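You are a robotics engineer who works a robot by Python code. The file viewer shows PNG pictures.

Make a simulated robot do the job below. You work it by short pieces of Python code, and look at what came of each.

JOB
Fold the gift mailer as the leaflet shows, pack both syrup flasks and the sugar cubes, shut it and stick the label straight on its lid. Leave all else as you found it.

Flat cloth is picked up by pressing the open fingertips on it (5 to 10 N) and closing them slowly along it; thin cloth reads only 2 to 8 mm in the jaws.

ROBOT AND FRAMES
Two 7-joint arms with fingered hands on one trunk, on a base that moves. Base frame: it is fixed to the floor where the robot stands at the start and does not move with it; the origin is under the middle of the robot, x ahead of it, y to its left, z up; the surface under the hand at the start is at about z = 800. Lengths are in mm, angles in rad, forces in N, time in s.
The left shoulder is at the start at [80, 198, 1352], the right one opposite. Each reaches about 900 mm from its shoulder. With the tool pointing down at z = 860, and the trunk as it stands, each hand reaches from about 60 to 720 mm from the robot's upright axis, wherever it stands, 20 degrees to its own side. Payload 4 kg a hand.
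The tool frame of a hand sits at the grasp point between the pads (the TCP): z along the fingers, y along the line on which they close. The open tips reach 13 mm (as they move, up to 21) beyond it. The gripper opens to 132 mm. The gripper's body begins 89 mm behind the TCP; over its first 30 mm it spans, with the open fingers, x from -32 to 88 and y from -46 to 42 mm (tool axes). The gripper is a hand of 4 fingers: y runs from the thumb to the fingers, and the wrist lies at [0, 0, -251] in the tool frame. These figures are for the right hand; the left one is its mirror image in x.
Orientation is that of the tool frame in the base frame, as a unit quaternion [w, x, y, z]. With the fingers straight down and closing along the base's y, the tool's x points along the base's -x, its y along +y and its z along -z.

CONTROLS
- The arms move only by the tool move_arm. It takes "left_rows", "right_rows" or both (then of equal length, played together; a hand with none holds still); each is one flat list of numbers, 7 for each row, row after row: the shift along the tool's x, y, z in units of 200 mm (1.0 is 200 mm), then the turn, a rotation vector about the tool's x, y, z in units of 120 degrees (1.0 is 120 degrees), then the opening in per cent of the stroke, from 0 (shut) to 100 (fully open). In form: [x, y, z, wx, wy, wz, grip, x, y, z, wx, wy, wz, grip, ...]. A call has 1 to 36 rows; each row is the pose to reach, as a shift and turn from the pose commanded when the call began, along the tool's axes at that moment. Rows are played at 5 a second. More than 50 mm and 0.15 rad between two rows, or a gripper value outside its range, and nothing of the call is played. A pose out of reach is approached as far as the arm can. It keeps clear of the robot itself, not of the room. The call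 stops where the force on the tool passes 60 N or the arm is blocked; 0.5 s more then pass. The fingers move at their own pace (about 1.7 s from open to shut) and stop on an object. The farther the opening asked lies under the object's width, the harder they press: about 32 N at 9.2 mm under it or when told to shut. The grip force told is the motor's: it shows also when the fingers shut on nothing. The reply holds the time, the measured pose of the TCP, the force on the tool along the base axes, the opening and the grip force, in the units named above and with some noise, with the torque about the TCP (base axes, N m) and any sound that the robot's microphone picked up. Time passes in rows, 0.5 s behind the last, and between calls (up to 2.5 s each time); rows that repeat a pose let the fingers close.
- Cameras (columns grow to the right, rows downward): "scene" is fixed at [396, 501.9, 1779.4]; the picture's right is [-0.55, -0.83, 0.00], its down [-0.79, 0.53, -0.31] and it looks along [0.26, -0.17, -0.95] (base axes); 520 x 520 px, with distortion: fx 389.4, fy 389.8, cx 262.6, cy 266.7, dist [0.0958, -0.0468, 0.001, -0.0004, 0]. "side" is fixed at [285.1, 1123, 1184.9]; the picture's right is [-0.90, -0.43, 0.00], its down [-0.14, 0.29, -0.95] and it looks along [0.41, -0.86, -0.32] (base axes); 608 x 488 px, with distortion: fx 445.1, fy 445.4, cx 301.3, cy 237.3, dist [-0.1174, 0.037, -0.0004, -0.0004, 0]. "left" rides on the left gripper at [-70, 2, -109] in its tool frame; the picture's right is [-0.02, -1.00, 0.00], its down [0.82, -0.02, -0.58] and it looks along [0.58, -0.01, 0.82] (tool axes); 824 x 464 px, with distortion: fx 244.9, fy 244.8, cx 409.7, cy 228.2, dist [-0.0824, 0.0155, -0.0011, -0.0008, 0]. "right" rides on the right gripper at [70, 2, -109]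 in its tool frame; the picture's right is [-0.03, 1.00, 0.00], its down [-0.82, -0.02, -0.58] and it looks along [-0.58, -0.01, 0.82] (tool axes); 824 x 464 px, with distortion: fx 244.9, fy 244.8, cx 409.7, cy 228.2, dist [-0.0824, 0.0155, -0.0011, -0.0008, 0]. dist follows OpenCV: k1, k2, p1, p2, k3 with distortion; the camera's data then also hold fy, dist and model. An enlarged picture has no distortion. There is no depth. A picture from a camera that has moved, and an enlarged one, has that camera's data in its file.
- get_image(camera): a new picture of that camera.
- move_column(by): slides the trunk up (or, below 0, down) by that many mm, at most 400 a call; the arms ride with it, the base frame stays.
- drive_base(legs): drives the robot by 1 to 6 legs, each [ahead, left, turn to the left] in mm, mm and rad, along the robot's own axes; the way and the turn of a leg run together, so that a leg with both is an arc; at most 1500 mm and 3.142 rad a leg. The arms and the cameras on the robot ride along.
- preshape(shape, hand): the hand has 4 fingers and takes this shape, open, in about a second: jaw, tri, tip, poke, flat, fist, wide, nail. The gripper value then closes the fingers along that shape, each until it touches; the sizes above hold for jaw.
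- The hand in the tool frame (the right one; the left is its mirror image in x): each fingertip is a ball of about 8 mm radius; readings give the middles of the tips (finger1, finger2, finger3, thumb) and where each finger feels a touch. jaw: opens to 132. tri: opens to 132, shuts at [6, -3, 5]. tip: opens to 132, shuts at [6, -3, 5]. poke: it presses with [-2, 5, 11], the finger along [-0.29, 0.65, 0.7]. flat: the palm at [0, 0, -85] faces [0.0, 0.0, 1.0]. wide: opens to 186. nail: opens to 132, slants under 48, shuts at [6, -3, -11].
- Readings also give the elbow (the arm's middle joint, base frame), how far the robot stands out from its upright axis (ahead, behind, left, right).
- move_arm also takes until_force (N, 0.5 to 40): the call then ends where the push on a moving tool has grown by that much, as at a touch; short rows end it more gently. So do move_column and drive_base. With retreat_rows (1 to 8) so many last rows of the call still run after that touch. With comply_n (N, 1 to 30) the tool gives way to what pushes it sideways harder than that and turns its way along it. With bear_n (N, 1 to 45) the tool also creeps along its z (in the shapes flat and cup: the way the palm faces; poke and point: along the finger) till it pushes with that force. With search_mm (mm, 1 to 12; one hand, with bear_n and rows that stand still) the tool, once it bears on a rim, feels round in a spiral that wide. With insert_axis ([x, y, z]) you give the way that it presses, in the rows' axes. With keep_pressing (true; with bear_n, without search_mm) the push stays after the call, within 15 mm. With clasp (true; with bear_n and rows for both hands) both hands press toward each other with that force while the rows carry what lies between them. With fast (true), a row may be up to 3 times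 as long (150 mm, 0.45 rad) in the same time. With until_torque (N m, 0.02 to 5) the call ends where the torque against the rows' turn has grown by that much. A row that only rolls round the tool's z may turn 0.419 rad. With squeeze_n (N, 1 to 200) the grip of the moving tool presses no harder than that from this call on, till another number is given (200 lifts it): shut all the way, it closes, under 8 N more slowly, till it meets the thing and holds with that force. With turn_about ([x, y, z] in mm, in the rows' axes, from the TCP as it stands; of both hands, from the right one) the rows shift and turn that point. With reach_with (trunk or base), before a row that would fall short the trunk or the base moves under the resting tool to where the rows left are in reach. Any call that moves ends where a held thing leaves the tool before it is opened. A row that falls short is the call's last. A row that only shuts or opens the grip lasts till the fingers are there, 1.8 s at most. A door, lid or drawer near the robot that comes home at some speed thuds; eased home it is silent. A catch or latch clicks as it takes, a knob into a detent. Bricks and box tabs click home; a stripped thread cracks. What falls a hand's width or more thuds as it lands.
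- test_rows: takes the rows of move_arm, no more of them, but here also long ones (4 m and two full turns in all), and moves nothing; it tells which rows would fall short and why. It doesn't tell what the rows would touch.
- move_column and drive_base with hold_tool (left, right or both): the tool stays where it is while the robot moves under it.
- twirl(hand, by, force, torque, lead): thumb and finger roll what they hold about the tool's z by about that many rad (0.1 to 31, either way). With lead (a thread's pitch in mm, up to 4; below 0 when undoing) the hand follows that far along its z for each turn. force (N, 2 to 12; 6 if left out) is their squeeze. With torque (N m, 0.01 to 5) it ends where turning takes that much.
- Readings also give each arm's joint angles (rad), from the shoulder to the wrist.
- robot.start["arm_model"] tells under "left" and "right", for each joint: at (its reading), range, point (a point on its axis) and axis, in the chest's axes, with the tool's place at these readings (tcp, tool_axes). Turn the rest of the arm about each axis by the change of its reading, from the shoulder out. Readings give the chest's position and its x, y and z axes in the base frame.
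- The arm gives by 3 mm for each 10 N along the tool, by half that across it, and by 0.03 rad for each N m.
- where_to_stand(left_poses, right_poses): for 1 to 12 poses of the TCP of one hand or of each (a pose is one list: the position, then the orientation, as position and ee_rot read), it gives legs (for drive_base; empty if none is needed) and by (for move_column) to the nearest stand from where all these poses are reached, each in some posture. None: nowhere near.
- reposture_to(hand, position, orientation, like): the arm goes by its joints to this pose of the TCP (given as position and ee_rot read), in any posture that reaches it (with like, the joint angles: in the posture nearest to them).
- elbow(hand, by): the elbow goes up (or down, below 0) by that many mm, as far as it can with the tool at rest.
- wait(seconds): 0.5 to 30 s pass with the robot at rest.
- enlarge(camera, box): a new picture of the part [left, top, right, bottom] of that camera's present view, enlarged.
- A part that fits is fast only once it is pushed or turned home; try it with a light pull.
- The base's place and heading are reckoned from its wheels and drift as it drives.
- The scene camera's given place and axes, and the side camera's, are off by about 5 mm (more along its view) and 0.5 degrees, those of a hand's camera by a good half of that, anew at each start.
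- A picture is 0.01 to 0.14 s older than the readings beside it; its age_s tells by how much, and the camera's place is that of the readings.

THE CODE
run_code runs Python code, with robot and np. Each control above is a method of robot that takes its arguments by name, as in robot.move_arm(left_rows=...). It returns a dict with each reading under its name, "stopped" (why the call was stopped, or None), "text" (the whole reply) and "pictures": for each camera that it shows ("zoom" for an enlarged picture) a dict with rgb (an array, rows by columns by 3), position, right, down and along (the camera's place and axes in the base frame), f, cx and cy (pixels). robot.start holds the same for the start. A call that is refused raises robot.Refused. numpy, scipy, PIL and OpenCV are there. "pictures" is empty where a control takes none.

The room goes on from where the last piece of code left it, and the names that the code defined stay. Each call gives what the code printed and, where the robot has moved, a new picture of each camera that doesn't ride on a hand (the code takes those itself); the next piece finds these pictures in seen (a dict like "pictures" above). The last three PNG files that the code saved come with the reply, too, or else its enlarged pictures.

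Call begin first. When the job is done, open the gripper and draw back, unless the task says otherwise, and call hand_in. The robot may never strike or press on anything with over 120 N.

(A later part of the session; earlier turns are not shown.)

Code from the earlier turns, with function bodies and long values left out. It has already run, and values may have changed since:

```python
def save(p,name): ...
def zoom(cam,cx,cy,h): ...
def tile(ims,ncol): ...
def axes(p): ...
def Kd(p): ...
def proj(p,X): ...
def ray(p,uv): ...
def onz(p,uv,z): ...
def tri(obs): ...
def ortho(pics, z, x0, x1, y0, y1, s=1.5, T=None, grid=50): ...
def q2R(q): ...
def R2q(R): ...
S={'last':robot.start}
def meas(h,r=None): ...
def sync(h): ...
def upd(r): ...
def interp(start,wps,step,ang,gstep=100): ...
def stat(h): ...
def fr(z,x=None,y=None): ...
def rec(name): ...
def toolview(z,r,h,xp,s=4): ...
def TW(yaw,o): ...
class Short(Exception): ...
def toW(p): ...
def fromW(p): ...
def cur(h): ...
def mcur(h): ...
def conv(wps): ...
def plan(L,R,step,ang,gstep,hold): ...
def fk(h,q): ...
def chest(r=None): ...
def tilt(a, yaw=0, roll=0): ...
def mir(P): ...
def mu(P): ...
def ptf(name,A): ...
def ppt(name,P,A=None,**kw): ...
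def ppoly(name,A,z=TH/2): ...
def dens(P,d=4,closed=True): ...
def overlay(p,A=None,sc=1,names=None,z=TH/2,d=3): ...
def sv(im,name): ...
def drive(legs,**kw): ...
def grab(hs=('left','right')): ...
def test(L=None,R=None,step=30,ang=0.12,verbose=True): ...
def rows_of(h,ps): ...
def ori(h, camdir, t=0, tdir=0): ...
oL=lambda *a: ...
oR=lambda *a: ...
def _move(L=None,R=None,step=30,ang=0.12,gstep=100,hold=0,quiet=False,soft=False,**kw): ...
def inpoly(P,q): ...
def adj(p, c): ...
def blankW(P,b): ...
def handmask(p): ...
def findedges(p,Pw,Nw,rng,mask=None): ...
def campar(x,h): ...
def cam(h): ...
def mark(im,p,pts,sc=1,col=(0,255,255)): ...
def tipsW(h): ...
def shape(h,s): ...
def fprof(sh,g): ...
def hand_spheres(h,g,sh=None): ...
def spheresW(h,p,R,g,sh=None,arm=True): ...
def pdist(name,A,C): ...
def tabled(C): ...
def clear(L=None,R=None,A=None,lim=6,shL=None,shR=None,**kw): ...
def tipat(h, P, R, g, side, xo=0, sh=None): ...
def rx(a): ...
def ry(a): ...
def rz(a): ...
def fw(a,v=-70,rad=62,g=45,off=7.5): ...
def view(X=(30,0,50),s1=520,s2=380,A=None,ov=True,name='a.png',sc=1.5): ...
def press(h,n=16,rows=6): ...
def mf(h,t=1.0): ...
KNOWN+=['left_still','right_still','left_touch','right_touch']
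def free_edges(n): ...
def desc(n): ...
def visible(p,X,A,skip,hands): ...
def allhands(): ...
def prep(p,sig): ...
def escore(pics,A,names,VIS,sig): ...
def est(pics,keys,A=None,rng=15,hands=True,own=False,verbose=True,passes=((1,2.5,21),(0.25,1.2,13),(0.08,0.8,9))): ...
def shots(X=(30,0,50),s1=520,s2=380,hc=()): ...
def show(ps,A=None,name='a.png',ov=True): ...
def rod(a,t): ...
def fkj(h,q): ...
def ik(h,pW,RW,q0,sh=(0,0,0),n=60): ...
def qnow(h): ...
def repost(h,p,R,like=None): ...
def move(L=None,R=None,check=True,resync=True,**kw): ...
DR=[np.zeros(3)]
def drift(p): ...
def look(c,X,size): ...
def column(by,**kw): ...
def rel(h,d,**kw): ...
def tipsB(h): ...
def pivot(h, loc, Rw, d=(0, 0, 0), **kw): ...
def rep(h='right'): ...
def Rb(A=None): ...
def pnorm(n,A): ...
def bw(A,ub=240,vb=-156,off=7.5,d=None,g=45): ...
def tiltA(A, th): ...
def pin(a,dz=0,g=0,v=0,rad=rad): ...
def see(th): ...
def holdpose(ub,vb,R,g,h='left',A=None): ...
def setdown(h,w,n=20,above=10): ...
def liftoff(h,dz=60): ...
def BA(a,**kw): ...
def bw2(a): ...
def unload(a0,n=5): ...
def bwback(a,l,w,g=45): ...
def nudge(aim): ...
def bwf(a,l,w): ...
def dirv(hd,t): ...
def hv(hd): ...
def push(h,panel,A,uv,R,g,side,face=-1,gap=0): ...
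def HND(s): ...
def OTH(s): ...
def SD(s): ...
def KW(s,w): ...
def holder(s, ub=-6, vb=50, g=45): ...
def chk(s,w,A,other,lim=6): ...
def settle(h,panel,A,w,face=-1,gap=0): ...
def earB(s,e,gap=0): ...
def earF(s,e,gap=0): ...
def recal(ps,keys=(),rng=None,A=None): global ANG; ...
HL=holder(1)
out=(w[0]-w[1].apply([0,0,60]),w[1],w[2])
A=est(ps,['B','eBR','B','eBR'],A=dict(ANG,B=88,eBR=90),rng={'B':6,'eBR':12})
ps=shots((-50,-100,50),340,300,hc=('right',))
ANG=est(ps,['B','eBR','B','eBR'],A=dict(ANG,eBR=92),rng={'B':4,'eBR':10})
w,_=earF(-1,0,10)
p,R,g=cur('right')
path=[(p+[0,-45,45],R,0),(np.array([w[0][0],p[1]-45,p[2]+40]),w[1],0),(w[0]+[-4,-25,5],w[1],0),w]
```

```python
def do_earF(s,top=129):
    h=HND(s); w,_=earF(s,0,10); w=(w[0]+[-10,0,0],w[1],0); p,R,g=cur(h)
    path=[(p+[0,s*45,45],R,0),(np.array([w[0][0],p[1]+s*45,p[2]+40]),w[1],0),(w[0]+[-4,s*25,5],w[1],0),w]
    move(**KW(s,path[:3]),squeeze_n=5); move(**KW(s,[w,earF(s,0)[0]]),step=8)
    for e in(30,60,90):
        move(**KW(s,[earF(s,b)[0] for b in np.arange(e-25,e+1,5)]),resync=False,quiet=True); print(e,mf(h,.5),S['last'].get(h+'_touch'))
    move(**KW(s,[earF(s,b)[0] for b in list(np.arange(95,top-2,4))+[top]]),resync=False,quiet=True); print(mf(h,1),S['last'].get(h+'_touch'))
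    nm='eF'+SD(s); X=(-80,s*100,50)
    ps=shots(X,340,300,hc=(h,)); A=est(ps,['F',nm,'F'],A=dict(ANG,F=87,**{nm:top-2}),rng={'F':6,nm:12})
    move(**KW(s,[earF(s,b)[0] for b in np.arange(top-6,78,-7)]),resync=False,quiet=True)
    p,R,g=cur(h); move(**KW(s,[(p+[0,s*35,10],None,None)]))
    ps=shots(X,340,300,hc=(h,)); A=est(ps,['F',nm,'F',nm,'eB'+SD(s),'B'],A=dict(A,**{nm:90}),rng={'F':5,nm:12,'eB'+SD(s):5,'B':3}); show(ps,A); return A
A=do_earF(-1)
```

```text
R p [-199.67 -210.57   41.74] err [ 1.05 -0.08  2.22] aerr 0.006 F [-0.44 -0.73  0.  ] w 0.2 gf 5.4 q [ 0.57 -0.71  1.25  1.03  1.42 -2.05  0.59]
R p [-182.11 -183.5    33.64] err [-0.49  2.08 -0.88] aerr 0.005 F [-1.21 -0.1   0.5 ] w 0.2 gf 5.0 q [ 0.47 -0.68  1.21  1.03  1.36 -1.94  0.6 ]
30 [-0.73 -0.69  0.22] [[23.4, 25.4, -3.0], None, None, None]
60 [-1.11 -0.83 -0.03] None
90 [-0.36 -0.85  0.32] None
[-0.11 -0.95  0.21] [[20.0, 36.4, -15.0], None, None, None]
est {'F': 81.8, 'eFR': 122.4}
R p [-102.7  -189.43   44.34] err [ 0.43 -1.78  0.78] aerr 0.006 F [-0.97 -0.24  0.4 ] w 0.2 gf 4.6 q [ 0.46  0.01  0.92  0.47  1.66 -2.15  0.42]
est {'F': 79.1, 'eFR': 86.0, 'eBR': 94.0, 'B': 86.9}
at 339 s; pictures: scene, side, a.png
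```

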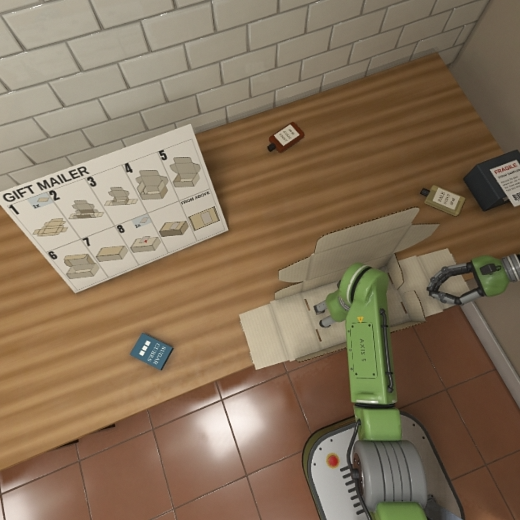

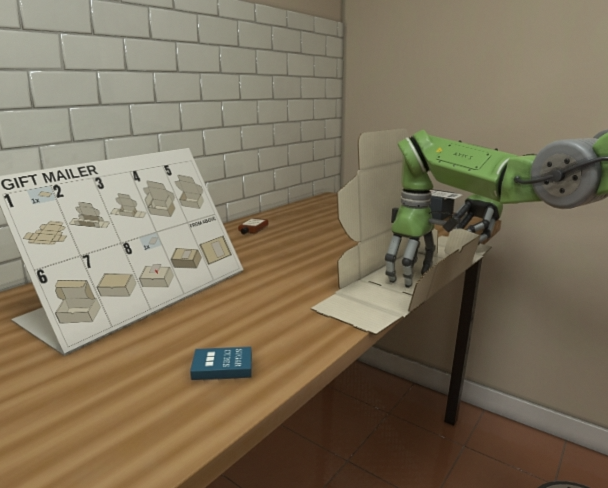

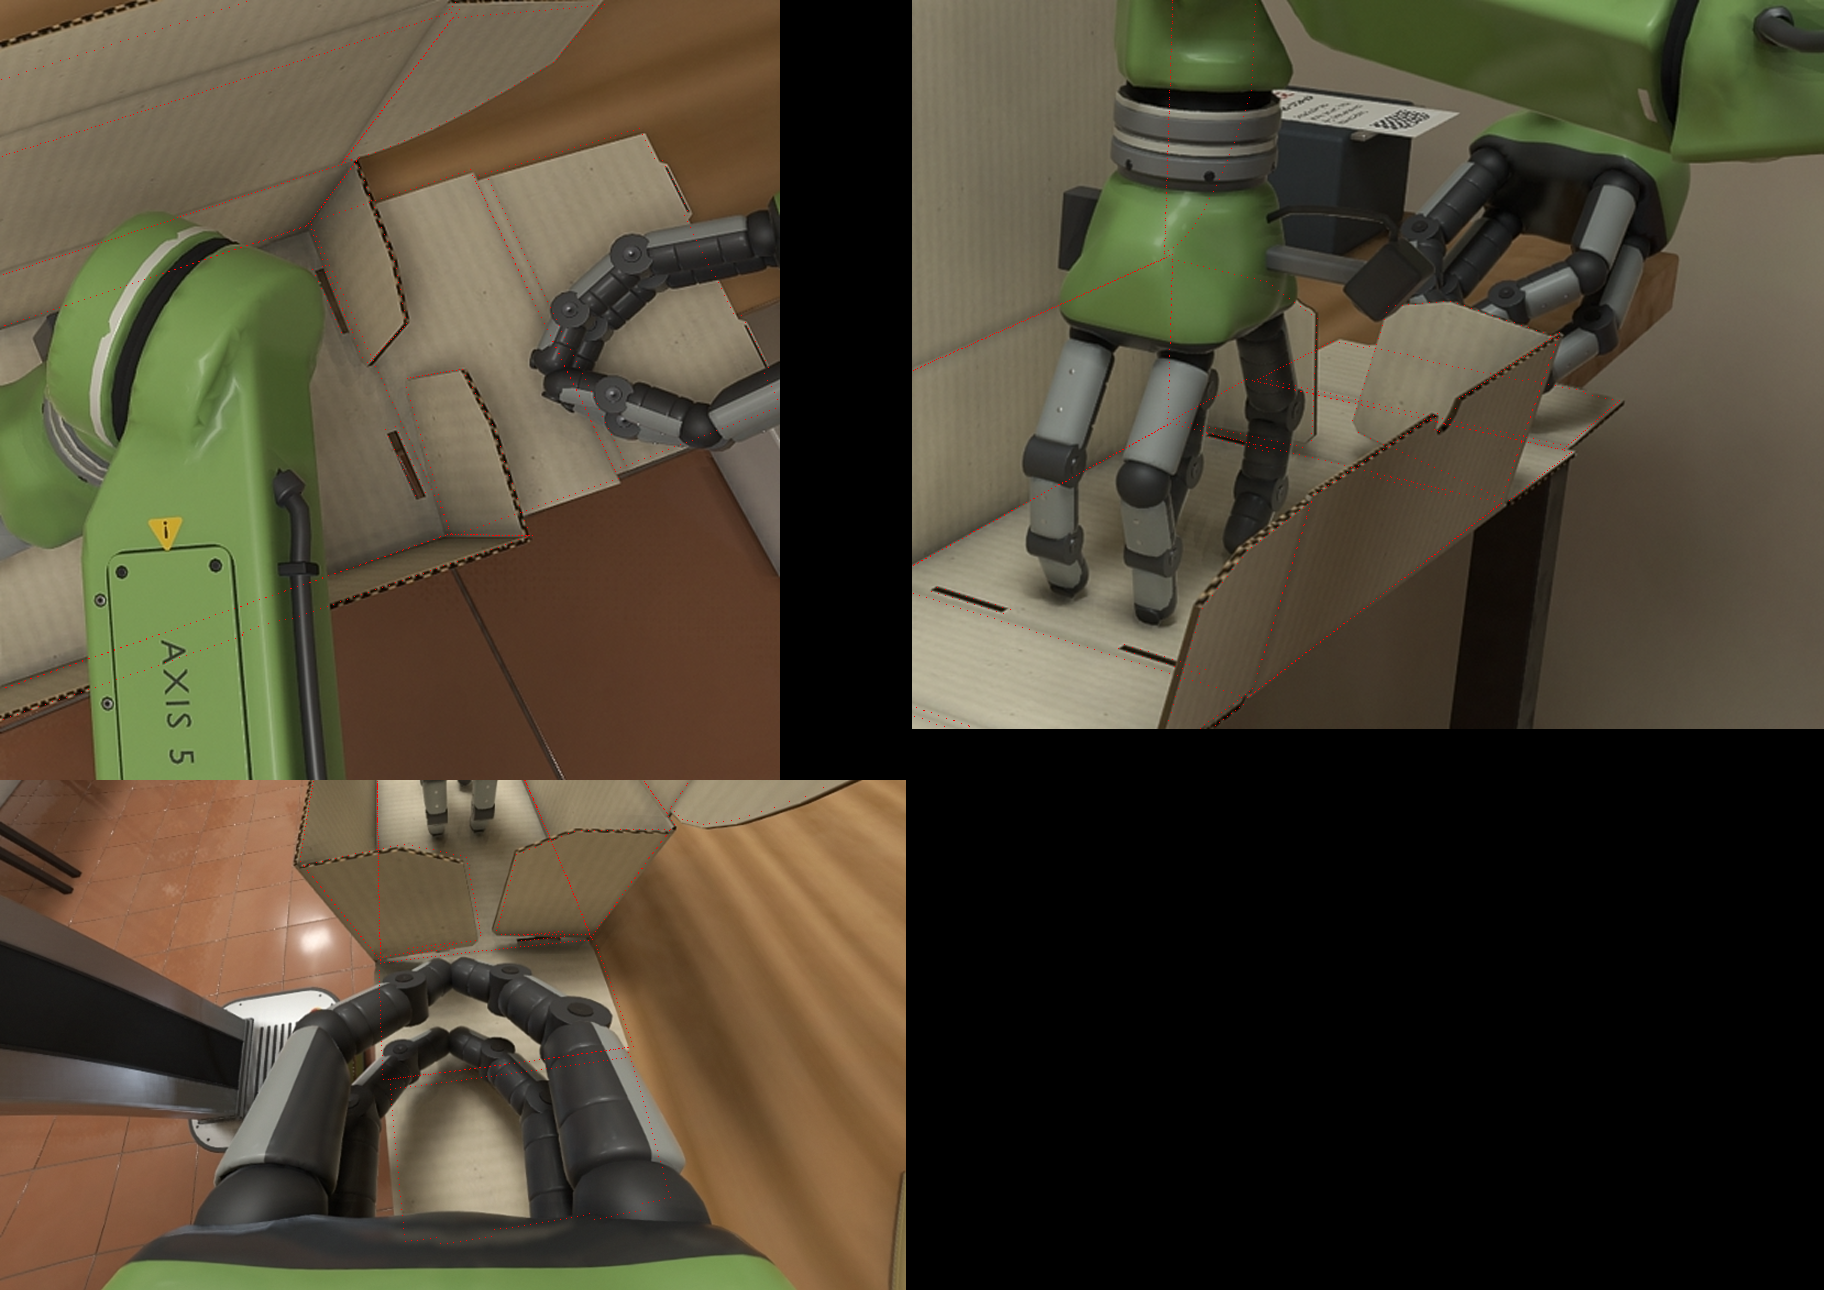

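```python
ANG=dict(A)
def earF(s,e,gap=0,F=None):
    nm='eF'+SD(s); A=dict(ANG,F=np.interp(e,[60,110],[90,83]) if F is None else F,**{nm:e}); hd=np.interp(e,[0,60,125],[66,80,92]); t=np.interp(e,[0,60,125],[42,54,57])
    R=Rb()*fr(dirv(-s*hd,t),y=hv(-s*(hd-90)))
    w=push(HND(s),nm,A,(-76.7-np.interp(e,[60,110],[29,24]),s*(118.3+np.interp(e,[0,50,90],[62,54,44]))),R,0,0)
    return settle(HND(s),nm,A,w,gap=gap),A
move(R=[earF(-1,80,F=81)[0]],step=12)
move(R=[earF(-1,b,F=81)[0] for b in list(np.arange(86,128,6))+[131]],resync=False,quiet=True); print(mf('right',1),S['last'].get('right_touch'))
ps=shots((-80,-100,50),340,300,hc=('right',)); A=est(ps,['F','eFR','F'],A=dict(ANG,eFR=129),rng={'F':5,'eFR':10})
move(R=[earF(-1,b,F=81)[0] for b in np.arange(124,78,-7)],resync=False,quiet=True)
p,R,g=cur('right'); move(R=[(p+[0,-35,10],None,None)])
ps=shots((-80,-100,50),340,300,hc=('right',)); ANG=est(ps,['F','eFR','F','eBR','B'],A=dict(ANG,eFR=92),rng={'F':4,'eFR':10,'eBR':4,'B':3})
# swap
liftoff('left',115)
HR=holder(-1)
move(L=[([-80,230,135],oL(-120),28),([-80,260,120],oL(-60,20,-70),28)],R=[([-100,-200,140],oR(90,25,90),45),([-85,-150,140],oR(150),45)])
move(R=[(HR[0]+[0,0,112],HR[1],45)])
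setdown('right',HR,22)
ps=shots((-60,60,60),460,360,hc=('left','right')); ANG=est(ps,['x','y','yaw','F','B'],rng={'x':3,'y':3,'yaw':1,'F':4,'B':4}); show(ps)
```

```text
R p [-108.42 -152.92   37.54] err [-0.2   0.87 -0.31] aerr 0.004 F [-0.36 -0.19 -0.2 ] w 0.2 gf 4.8 q [ 0.38 -0.09  0.96  0.54  1.63 -2.08  0.42]
[ 0.4  -0.94 -0.08] None
est {'F': 79.1, 'eFR': 128.6}
R p [-106.8  -189.11   47.84] err [ 0.85 -2.1   0.12] aerr 0.001 F [-0.78  0.22 -0.4 ] w 0.2 gf 5.0 q [ 0.46 -0.02  0.96  0.46  1.66 -2.17  0.43]
est {'F': 79.1, 'eFR': 93.4, 'eBR': 93.8, 'B': 86.7}
L p [-80.76 260.21 119.74] err [-0.76  0.21 -0.26] aerr 0.004 F [ 0.61 -0.36 -0.6 ] w 37.5 gf 0.1 q [ 0.32 -0.2   1.5   0.44  1.09 -2.14  1.  ]
R p [ -86.5  -147.45  141.64] err [-1.5   2.55  1.64] aerr 0.008 F [0.15 0.24 0.3 ] w 59.1 gf 0.2 q [-0.1  -0.1   1.24  0.82  1.03 -2.57  0.1 ]
R p [-72.11 -52.83 125.84] err [ 0.54  1.03 -1.91] aerr 0.004 F [0.  0.  0.3] w 59.1 gf 0.1 q [-0.29  0.09  1.03  0.81  0.98 -2.5  -0.26]
R p [-70.19 -53.9   15.74] err [0. 0. 0.] aerr 0.000 F [-6.69 -1.26 21.5 ] w 59.0 gf 0.0 q [-0.29  0.16  0.68  0.84  0.71 -2.08 -0.54]
est {'x': -65.1, 'y': -3.9, 'yaw': -1.4, 'F': 77.3, 'B': 85.3}
at 360 s; pictures: scene, side, a.png
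```

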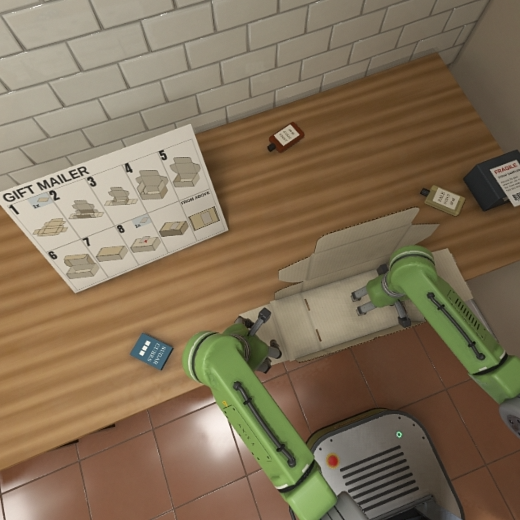

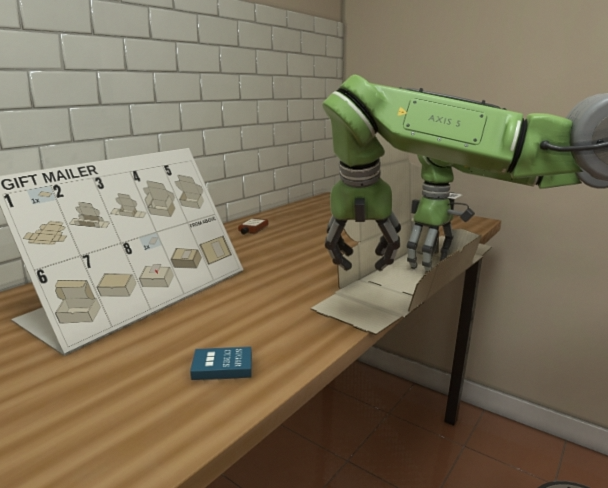

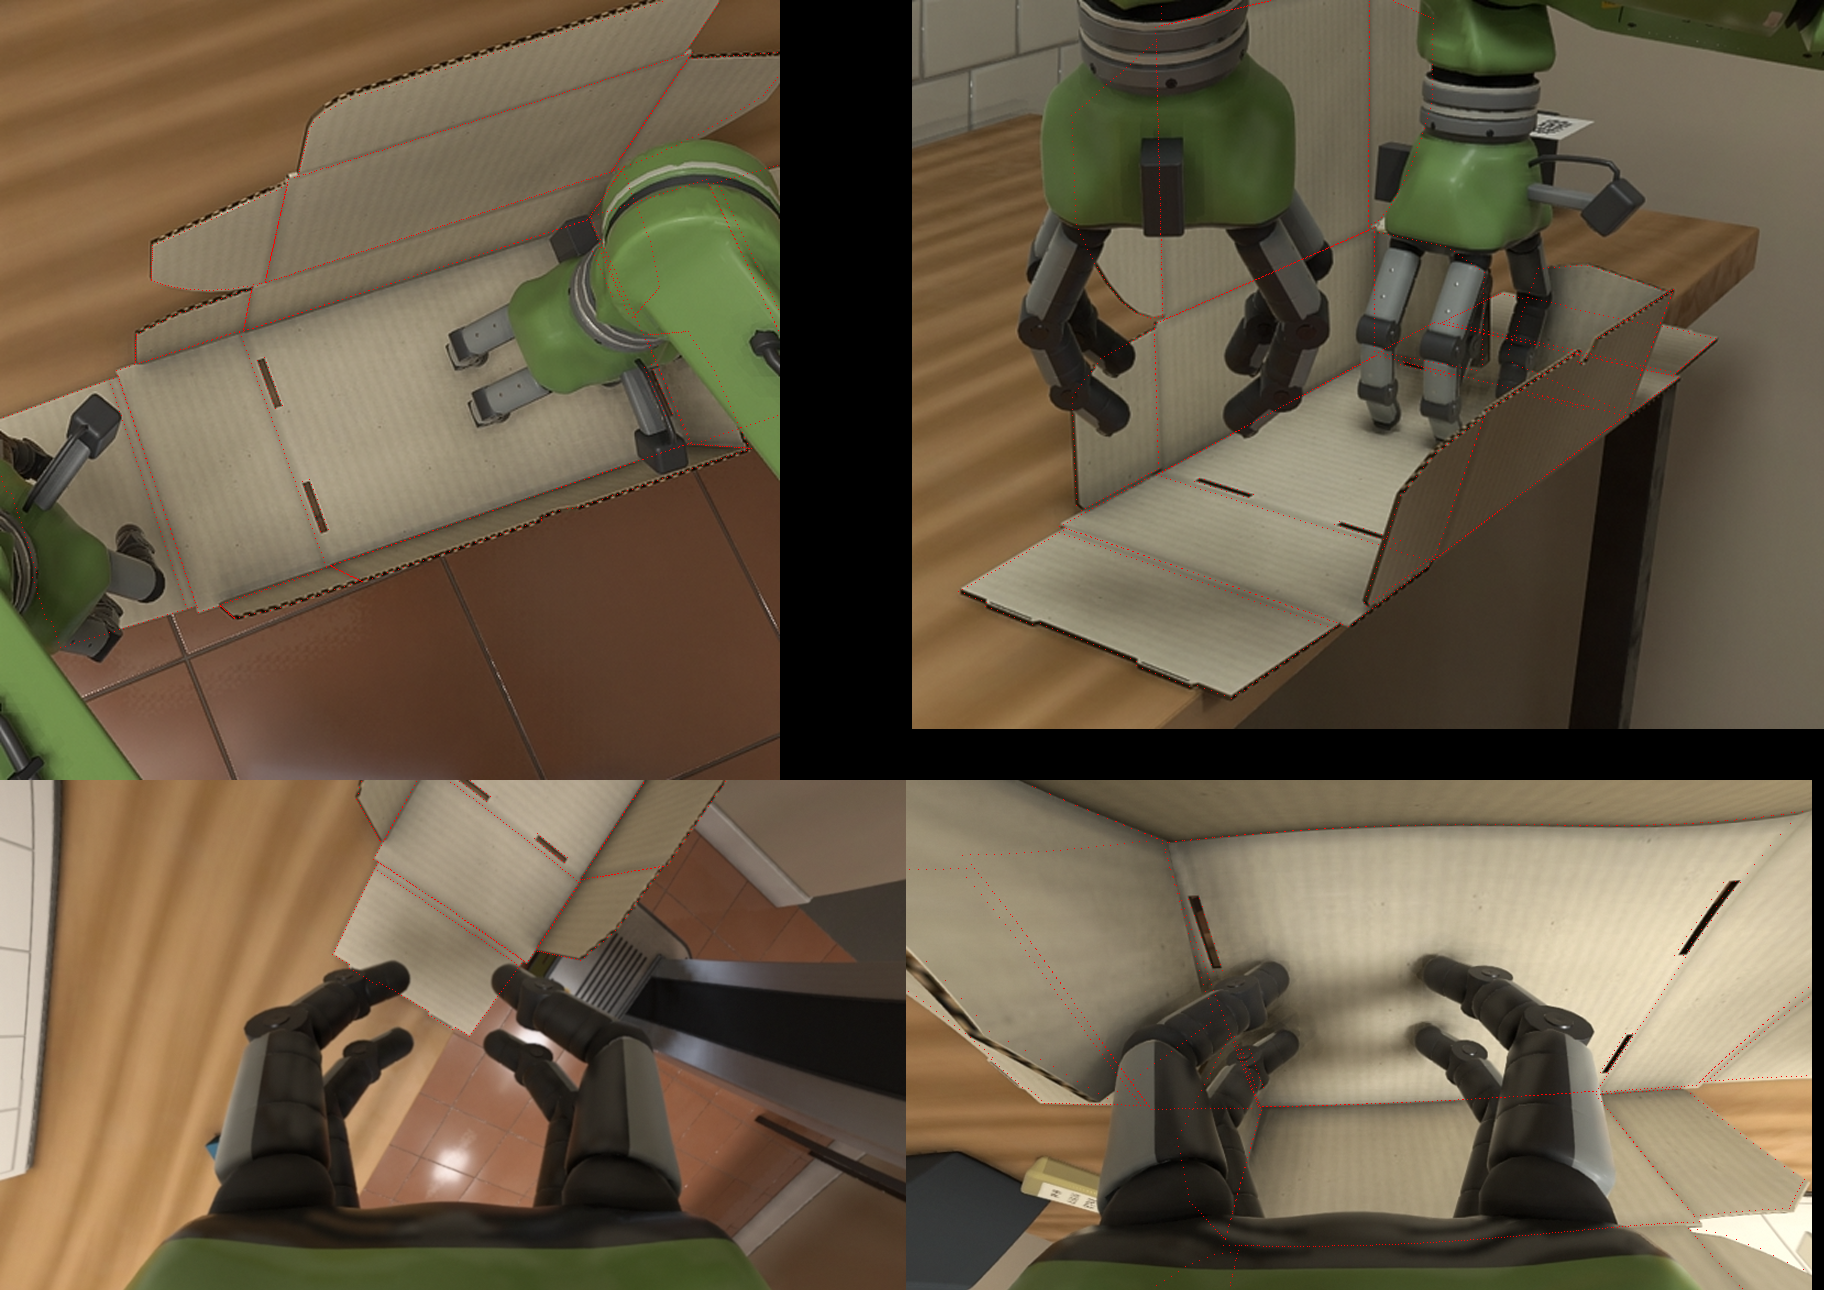

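```python
def earB(s,e,gap=0):
    nm='eB'+SD(s); A=dict(ANG,B=np.interp(e,[60,110],[90,87]),**{nm:e}); hd=np.interp(e,[0,60,90,125],[72,70,76,80])
    R=Rb()*fr(dirv(-s*hd,55),y=hv(-s*(hd-90)))
    return push(HND(s),nm,A,(76.7+29,s*(118.3+np.interp(e,[0,90],[52,50]))),R,28,1,gap=gap),A
HR=cur('right'); s=1
w,_=earB(1,0,14); out=(w[0]-w[1].apply([0,0,60]),w[1],w[2]); print(chk(1,out,ANG,HR),chk(1,w,ANG,HR))
for e in(30,90,128): print(chk(1,*earB(1,e),HR))
move(L=[(out[0]+[-20,30,60],out[1],out[2]),out]); move(L=[w,earB(1,0)[0]],step=10)
for e in(30,50,70,90):
    move(L=[earB(1,b)[0] for b in np.arange(e-(25 if e==30 else 15),e+1,5)],resync=False,quiet=True); print(e,mf('left',.5),S['last'].get('left_touch'))
move(L=[earB(1,b)[0] for b in list(np.arange(95,128,4))+[129]],resync=False,quiet=True); print(mf('left',1),S['last'].get('left_touch'))
X=(-50,100,50)
ps=shots(X,340,300,hc=('left',)); A=est(ps,['B','eBL','B'],A=dict(ANG,B=86,eBL=128),rng={'B':5,'eBL':12})
move(L=[earB(1,b)[0] for b in np.arange(123,78,-7)],resync=False,quiet=True)
p,R,g=cur('left'); move(L=[(p+[0,45,10],None,None)])
ps=shots(X,340,300,hc=('left',)); ANG=est(ps,['B','eBL','B','eBL','F'],A=dict(ANG,eBL=92),rng={'B':4,'eBL':10,'F':4}); show(ps)
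```

```text
[] ['L.tip--oL 5']
['L.dist+-eBL 5', 'L.tip+-eBL 0', 'L.tip+-oL 5', 'L.tip--oL 5']
['L.dist+-eBL 4', 'L.tip+-eBL 0']
['L.dist+-eBL 0', 'L.mid+-eBL 6', 'L.tip+-eBL -0']
L p [  2.62 208.27  66.94] err [ 1.15  0.67 -0.76] aerr 0.003 F [-0.15 -1.07 -1.1 ] w 37.5 gf 0.1 q [ 0.4   0.4   0.7   0.23  1.54 -1.84  0.33]
L p [  0.94 161.37  32.74] err [-0.59  0.52 -0.55] aerr 0.001 F [ 0.17 -0.68 -0.1 ] w 37.5 gf 0.1 q [ 0.31  0.36  0.65  0.27  1.5  -1.71  0.26]
30 [ 1.21  0.3  -0.48] [[-19.1, 21.1, 5.4], [17.9, 19.2, 6.0], None, None]
50 [ 1.47  0.69 -0.38] [[-20.6, 21.0, 7.9], None, None, None]
70 [ 1.06  1.3  -0.14] [[-22.9, 25.3, 13.5], None, None, None]
90 [0.13 0.68 0.17] [[-22.7, 25.0, 14.1], None, None, None]
[-0.69  0.97  0.51] [[-23.1, 28.9, 13.4], None, None, None]
est {'B': 87.4, 'eBL': 129.7}
L p [-57.75 182.16  44.64] err [-0.52  0.03  0.33] aerr 0.007 F [ 0.44 -0.1  -0.3 ] w 37.8 gf 0.0 q [ 0.4   0.07  0.93  0.34  1.56 -1.9   0.35]
est {'B': 86.2, 'eBL': 92.5, 'F': 77.6}
at 379 s; pictures: scene, side, a.png
```

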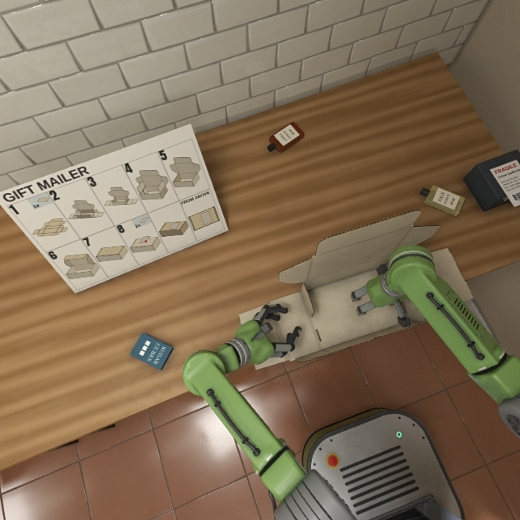

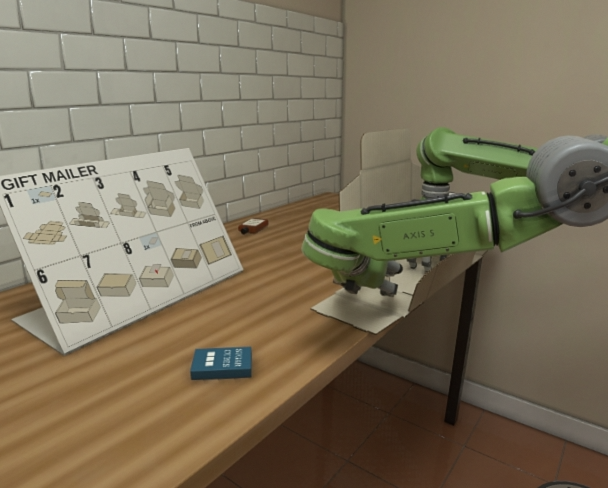

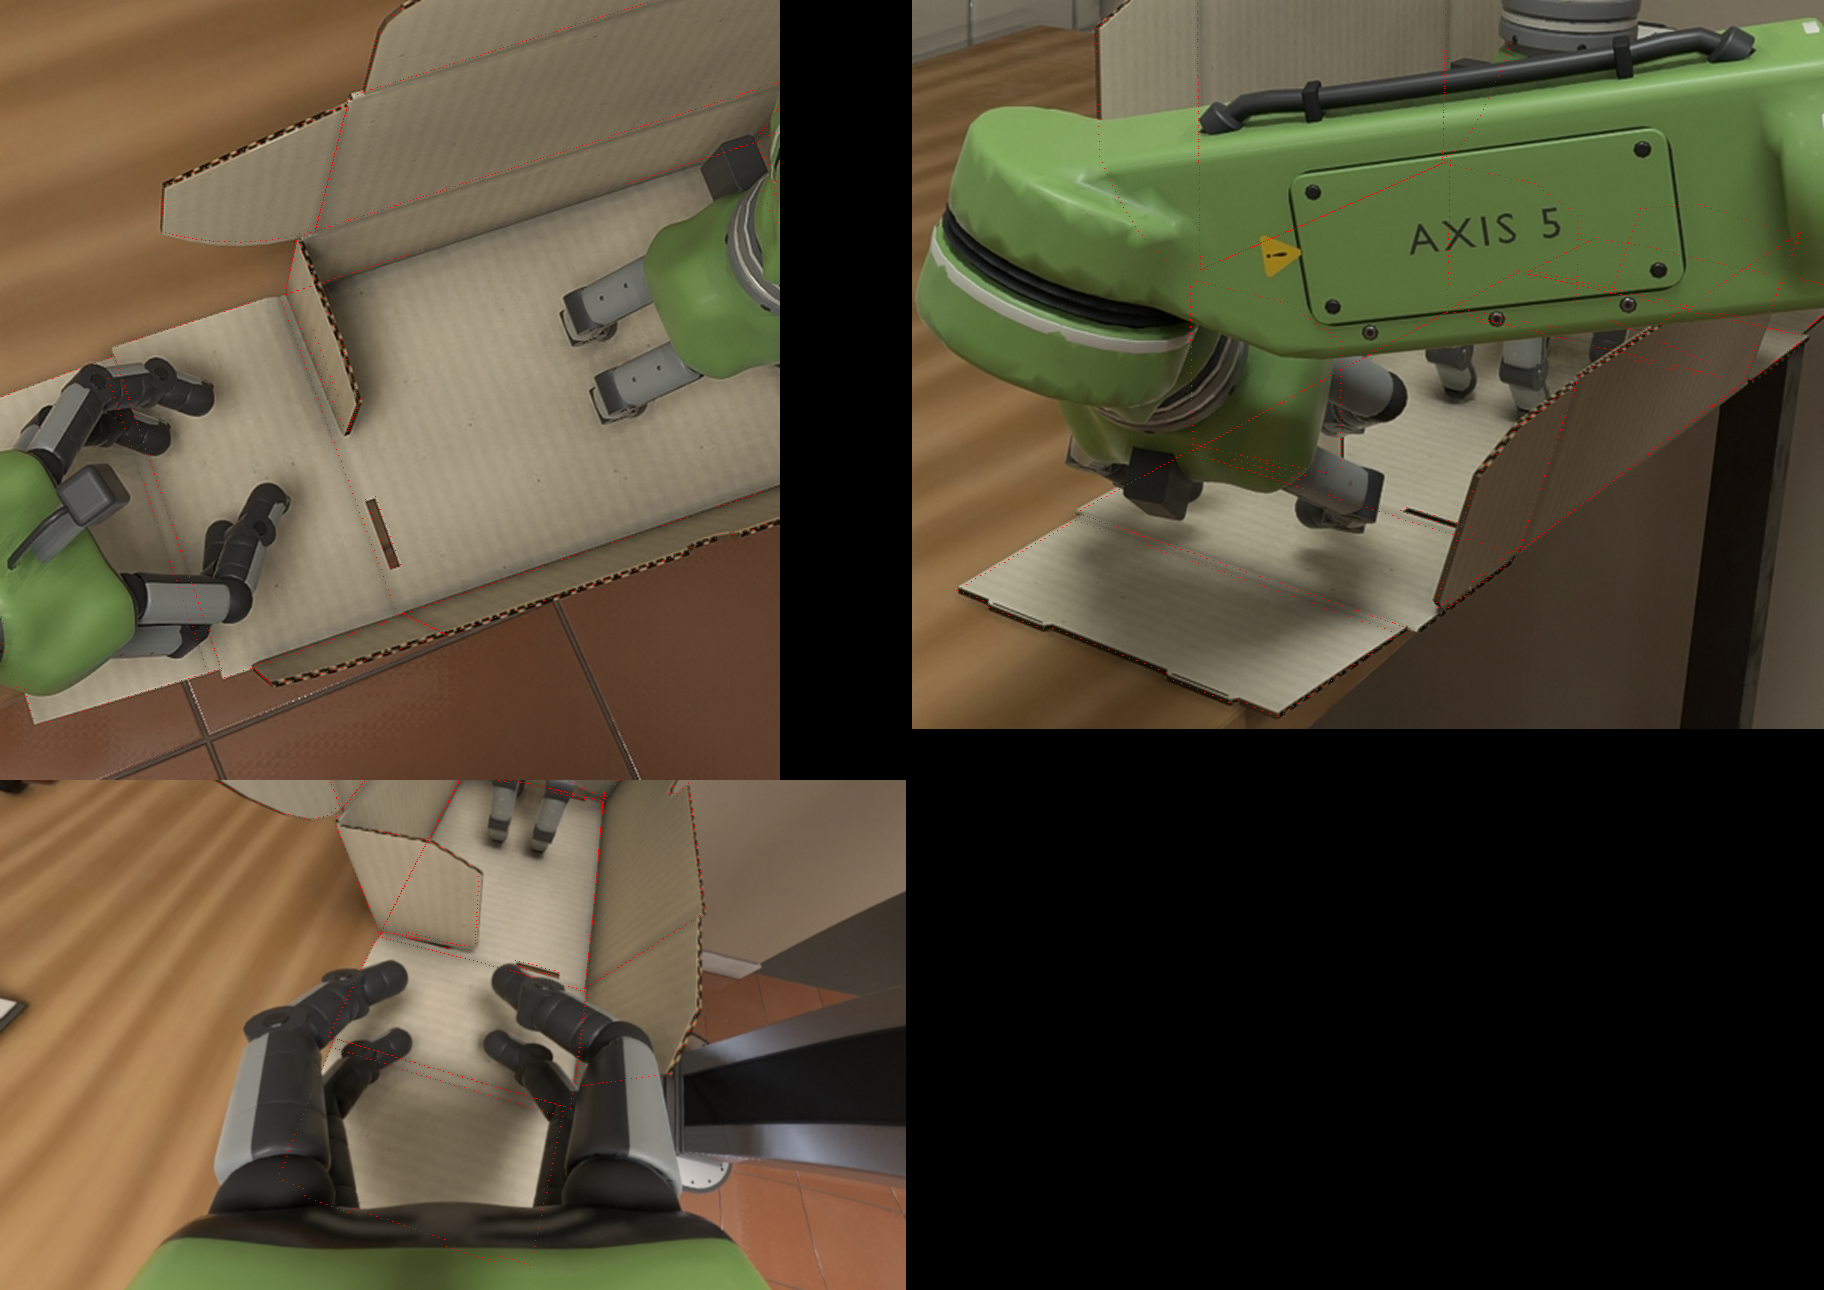

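```python
def wallF(s,a,v=95,h_=58,gap=0):
    A=dict(ANG,F=a); R=Rb()*fr(dirv(-s*50,45),y=hv(-s*(50-90)))
    return settle(HND(s),'F',A,push(HND(s),'F',A,(-76.7-h_,s*v),R,0,0),gap=gap),A
w,A=wallF(1,77,gap=8); p,R,g=cur('left')
for a in(77,91): print(chk(1,*wallF(1,a),cur('right')))
path=[(p+[0,45,45],R,0),(np.array([w[0][0]-10,p[1]+45,p[2]+45]),w[1],0),(w[0]+[-10,0,0],w[1],0),w]
test(L=path)
for a_,b_ in zip([(p,R,g)]+path[:-1],path):
    for t in(0.33,0.66,1): print(chk(1,(a_[0]+(b_[0]-a_[0])*t,b_[1],0),ANG,cur('right')),end='')
```

```text
['L.dist+-F 1', 'L.mid+-F -0', 'L.mid+-eFL 1']
['L.dist+-F 0', 'L.mid+-F 0', 'L.dist+-eFL 6', 'L.mid+-eFL 3']
TEST 14 rows: ['every row is in reach']
[][][][][][][][][][][][]
at 379 s; pictures: scene, side
```

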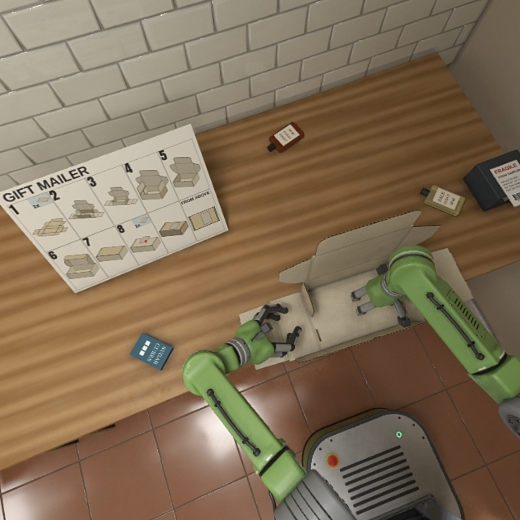

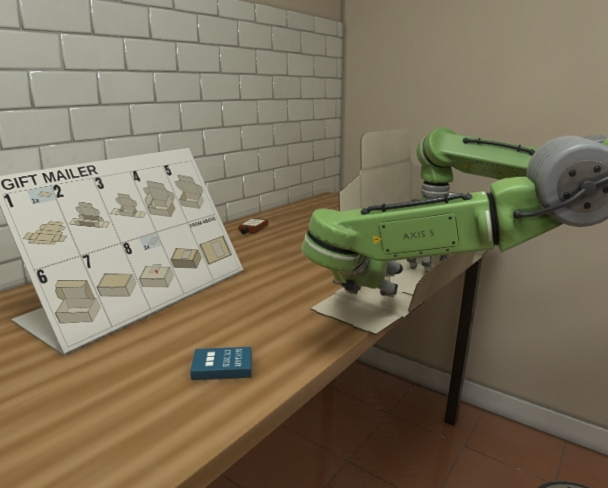

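```python
move(L=path,squeeze_n=5)
move(L=[wallF(1,a)[0] for a in(80,84,88,91)],step=4); print(mf('left',2),S['last'].get('left_touch'))
X=(-120,20,50); ps=shots(X,380,320,hc=('left',)); A=est(ps,['F'],A=dict(ANG,F=90),rng=5)
move(L=[wallF(1,a)[0] for a in(88,84,80,74)],step=4); mf('left',1)
ps=shots(X,380,320,hc=('left',)); A=est(ps,['F'],A=dict(ANG,F=85),rng=7); show(ps,A)
```

```text
>> stopped in row 7 (left hand): the arm was blocked (arm near the robot's body); the commanded pose is now the measured one | ["stopped in row 7 (left hand): the arm was blocked (arm near the robot's body); the commanded pose is now the measured one"]
L p [-129.92  227.2    90.54] err [0. 0. 0.] aerr 0.000 F [-0.22 -0.36 -0.3 ] w 0.0 gf 4.8 q [ 0.55 -0.53  1.46  0.6   1.51 -1.97  0.56]
Traceback (most recent call last):
  File "code58", line 2, in <module>
    move(L=path,squeeze_n=5)
    ~~~~^^^^^^^^^^^^^^^^^^^^
  File "code26", line 9, in move
    return _move(L=L,R=R,**kw)
  File "code15", line 34, in _move
    if not soft: raise Short('move ended early')
                 ^^^^^^^^^^^^^^^^^^^^^^^^^^^^^^^
Short: move ended early
at 382 s; pictures: scene, side
```

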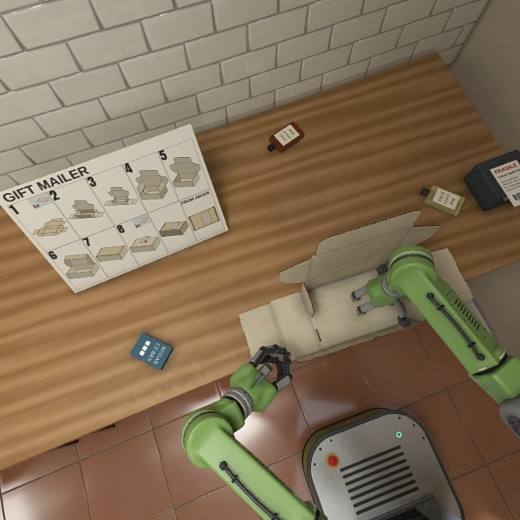

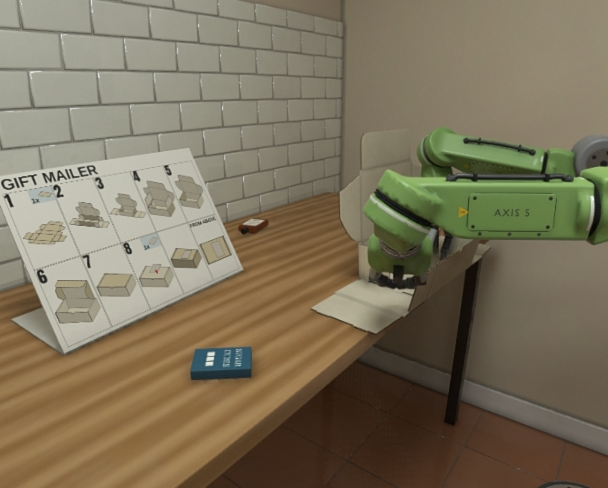

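```python
drive([[-15,90,0]],hold_tool='both'); stat('left');stat('right')
ps=shots((-60,60,60),460,360,hc=('left','right')); recal(ps,['F'],{'F':3})
w,A=wallF(1,77,gap=8)
move(L=[(np.array([w[0][0]-10,227,90]),w[1],0),(w[0]+[-10,0,0],w[1],0),w])
move(L=[wallF(1,a)[0] for a in(80,84,88,91)],step=4); print(mf('left',2),S['last'].get('left_touch'))
X=(-120,20,50); ps=shots(X,380,320,hc=('left',)); A=est(ps,['F'],A=dict(ANG,F=90),rng=5)
move(L=[wallF(1,a)[0] for a in(88,84,80,74)],step=4); mf('left',1)
ps=shots(X,380,320,hc=('left',)); A=est(ps,['F'],A=dict(ANG,F=85),rng=7); show(ps,A)
```

```text
base [-631.84   94.56] -0.11664909875749885 None []
L p [-129.82  225.58   90.04] err [0. 0. 0.] aerr 0.000 F [-0.85  0.51 -0.1 ] w 0.0 gf 5.0 q [ 0.31 -0.65  1.48  0.72  1.4  -1.73  0.62]
R p [-68.86 -55.11  15.44] err [0. 0. 0.] aerr 0.000 F [-3.4   0.39 22.3 ] w 59.7 gf 0.0 q [-0.1   0.16  0.68  0.85  0.71 -2.08 -0.73]
est {'x': -66.3, 'y': -3.8, 'yaw': -1.7, 'F': 78.1}
est {'x': -66.1, 'y': -2.8, 'yaw': -1.8}
drift [ 0.91  0.95 -0.1 ]
  >> stopped in row 2 (left hand): the arm was blocked (arm near the robot's body); the commanded pose is now the measured one | ["stopped in row 2 (left hand): the arm was blocked (arm near the robot's body); the commanded pose is now the measured one"]
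L p [-128.83  225.72   89.84] err [0. 0. 0.] aerr 0.000 F [-0.34 -0.7  -0.4 ] w 0.0 gf 5.2 q [ 0.31 -0.65  1.48  0.72  1.4  -1.73  0.61]
Traceback (most recent call last):
  File "code59", line 5, in <module>
    move(L=[(np.array([w[0][0]-10,227,90]),w[1],0),(w[0]+[-10,0,0],w[1],0),w])
    ~~~~^^^^^^^^^^^^^^^^^^^^^^^^^^^^^^^^^^^^^^^^^^^^^^^^^^^^^^^^^^^^^^^^^^^^^^
  File "code26", line 9, in move
    return _move(L=L,R=R,**kw)
  File "code15", line 34, in _move
    if not soft: raise Short('move ended early')
                 ^^^^^^^^^^^^^^^^^^^^^^^^^^^^^^^
Short: move ended early
at 392 s; pictures: scene, side, 682_zoom.png, 683_zoom.png
```

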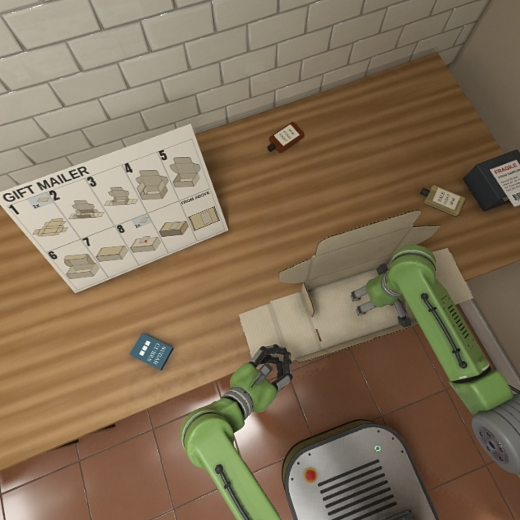

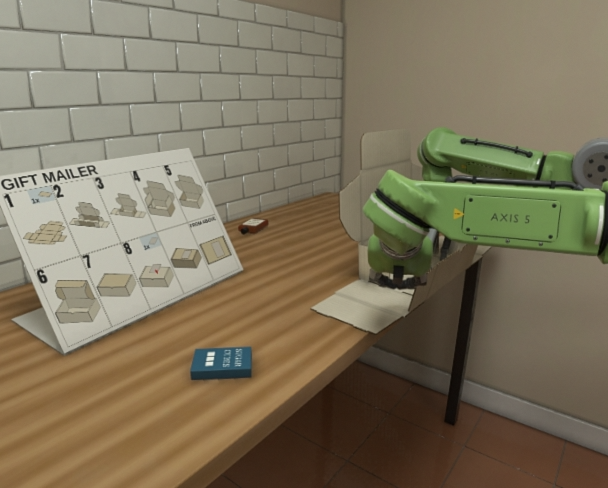

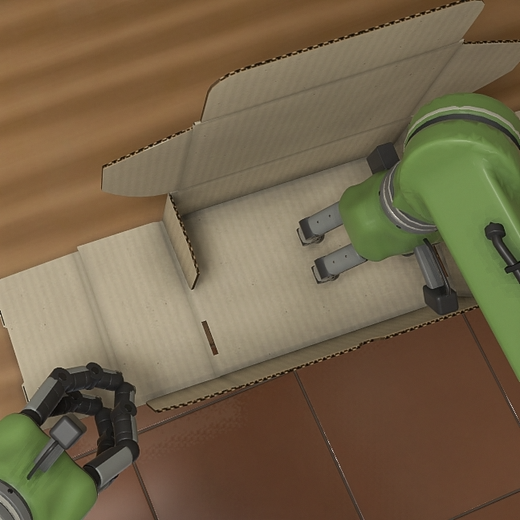

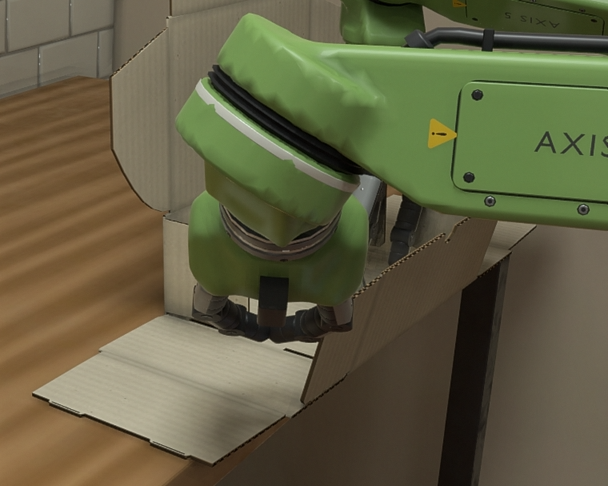

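```python
def elbow(h,by):
    r=upd(robot.elbow(hand=h,by=by)); sync(h); print([l for l in r['text'].split('\n') if not any(l.startswith(k) for k in KNOWN)],fromW(r[h+'_elbow'])); stat(h)
print(fromW(S['last']['left_elbow']),S['last']['chest position'])
elbow('left',-50)
```

```text
[-505.02  301.89  294.34] [-85.9, 416.5, 1318.1]
[] [-505.02  301.89  294.34]
L p [-129.22  225.63   90.14] err [0. 0. 0.] aerr 0.000 F [-0.51  0.39 -0.2 ] w 0.0 gf 4.8 q [ 0.31 -0.65  1.48  0.72  1.4  -1.73  0.61]
at 395 s; pictures: scene, side
```

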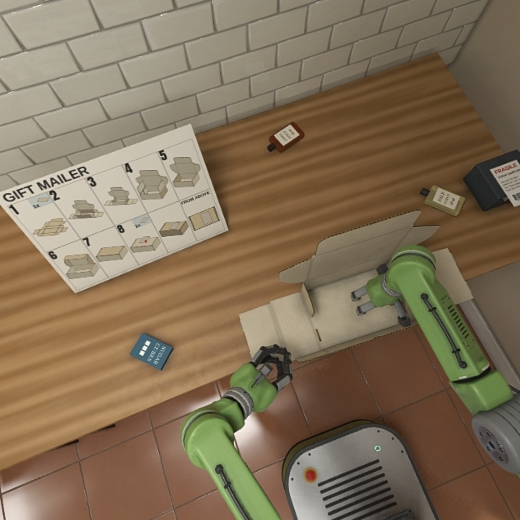

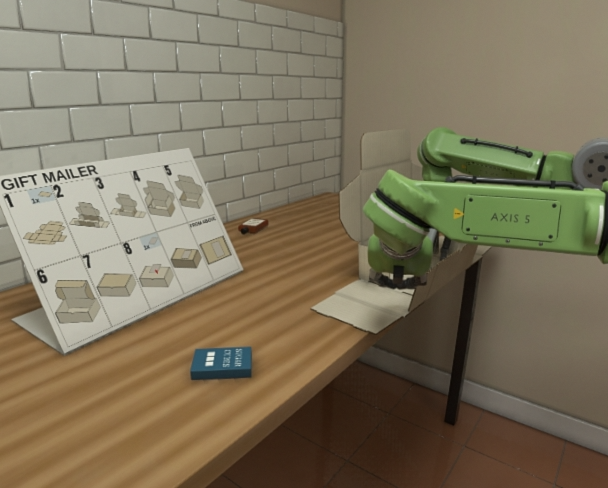

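```python
column(85,hold_tool='both'); stat('left'); stat('right'); print(S['last'].get('right_still pressing with'))
w,A=wallF(1,77,gap=8)
move(L=[(np.array([w[0][0]-10,227,85]),w[1],0),(w[0]+[-10,0,0],w[1],0),w])
move(L=[wallF(1,a)[0] for a in(80,84,88,91)],step=4); print(mf('left',2),S['last'].get('left_touch'))
X=(-120,20,50); ps=shots(X,380,320,hc=('left',)); A=est(ps,['F'],A=dict(ANG,F=90),rng=5)
move(L=[wallF(1,a)[0] for a in(88,84,80,74)],step=4); mf('left',1)
ps=shots(X,380,320,hc=('left',)); A=est(ps,['F'],A=dict(ANG,F=85),rng=7); show(ps,A)
```

```text
chest z 571.6427328014736 None
L p [-130.41  225.85   90.84] err [0. 0. 0.] aerr 0.000 F [-1.46  0.46 -0.4 ] w 0.0 gf 5.2 q [ 0.31 -0.56  1.37  0.59  1.36 -1.6   0.44]
R p [-68.52 -55.24  15.34] err [0. 0. 0.] aerr 0.000 F [-3.2  -0.39 23.4 ] w 59.4 gf 0.1 q [-0.1   0.2   0.63  0.69  0.58 -1.82 -0.86]
22
  >> stopped in row 2 (left hand): the arm was blocked (arm near the robot's body); the commanded pose is now the measured one | ["stopped in row 2 (left hand): the arm was blocked (arm near the robot's body); the commanded pose is now the measured one"]
L p [-137.49  226.55   87.84] err [0. 0. 0.] aerr 0.000 F [-0.27 -0.17  0.1 ] w 0.0 gf 5.0 q [ 0.31 -0.59  1.22  0.92  1.38 -1.71  0.62]
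Traceback (most recent call last):
  File "code61", line 4, in <module>
    move(L=[(np.array([w[0][0]-10,227,85]),w[1],0),(w[0]+[-10,0,0],w[1],0),w])
    ~~~~^^^^^^^^^^^^^^^^^^^^^^^^^^^^^^^^^^^^^^^^^^^^^^^^^^^^^^^^^^^^^^^^^^^^^^
  File "code26", line 9, in move
    return _move(L=L,R=R,**kw)
  File "code15", line 34, in _move
    if not soft: raise Short('move ended early')
                 ^^^^^^^^^^^^^^^^^^^^^^^^^^^^^^^
Short: move ended early
at 403 s; pictures: scene, side
```

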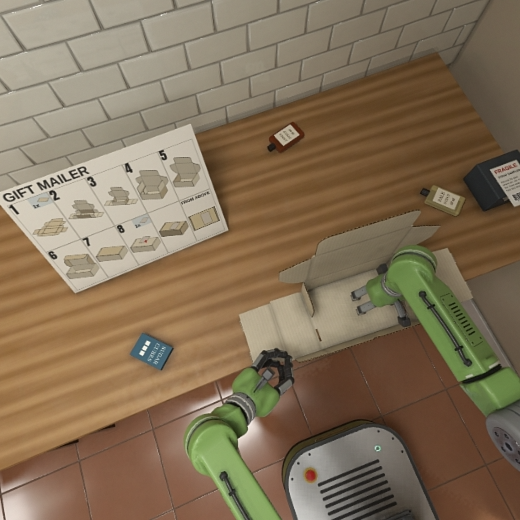

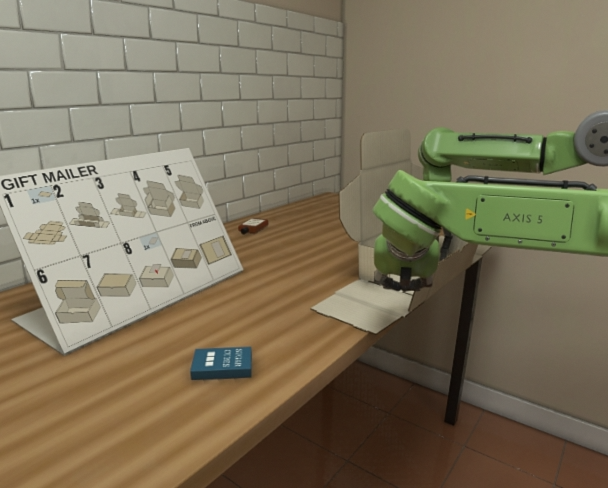

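```python
print(w[0],cur('left')[0])
r=move(L=[(np.array([w[0][0]-10,215,85]),w[1],0)],step=6,soft=True)
print(fromW(S['last']['left_elbow']))
c,Rc=chest(); print(fk('left',qnow('left'))[2])
```

```text
[-197.61   99.08   52.1 ] [-137.49  226.55   87.84]
  >> stopped in row 5 (left hand): the arm was blocked (arm near the robot's body); the commanded pose is now the measured one | ["stopped in row 5 (left hand): the arm was blocked (arm near the robot's body); the commanded pose is now the measured one"]
L p [-157.93  222.57   88.24] err [0. 0. 0.] aerr 0.000 F [-0.15  0.99 -0.5 ] w 0.0 gf 5.3 q [ 0.3  -0.72  1.25  1.02  1.33 -1.66  0.65]
L p [-157.93  222.57   88.24] err [0. 0. 0.] aerr 0.000 F [-0.15  0.99 -0.5 ] w 0.0 gf 5.3 q [ 0.3  -0.72  1.25  1.02  1.33 -1.66  0.65]
[-544.46  290.18  298.64]
[[  78.4   196.9   100.4 ]
 [  78.5   196.9     0.3 ]
 [ -26.66  164.39 -126.57]
 [  84.86  198.99 -252.48]
 [ 177.53  227.56 -290.3 ]
 [ 375.65  288.95 -294.2 ]
 [ 402.34  244.14 -340.88]]
at 407 s; pictures: scene, side
```

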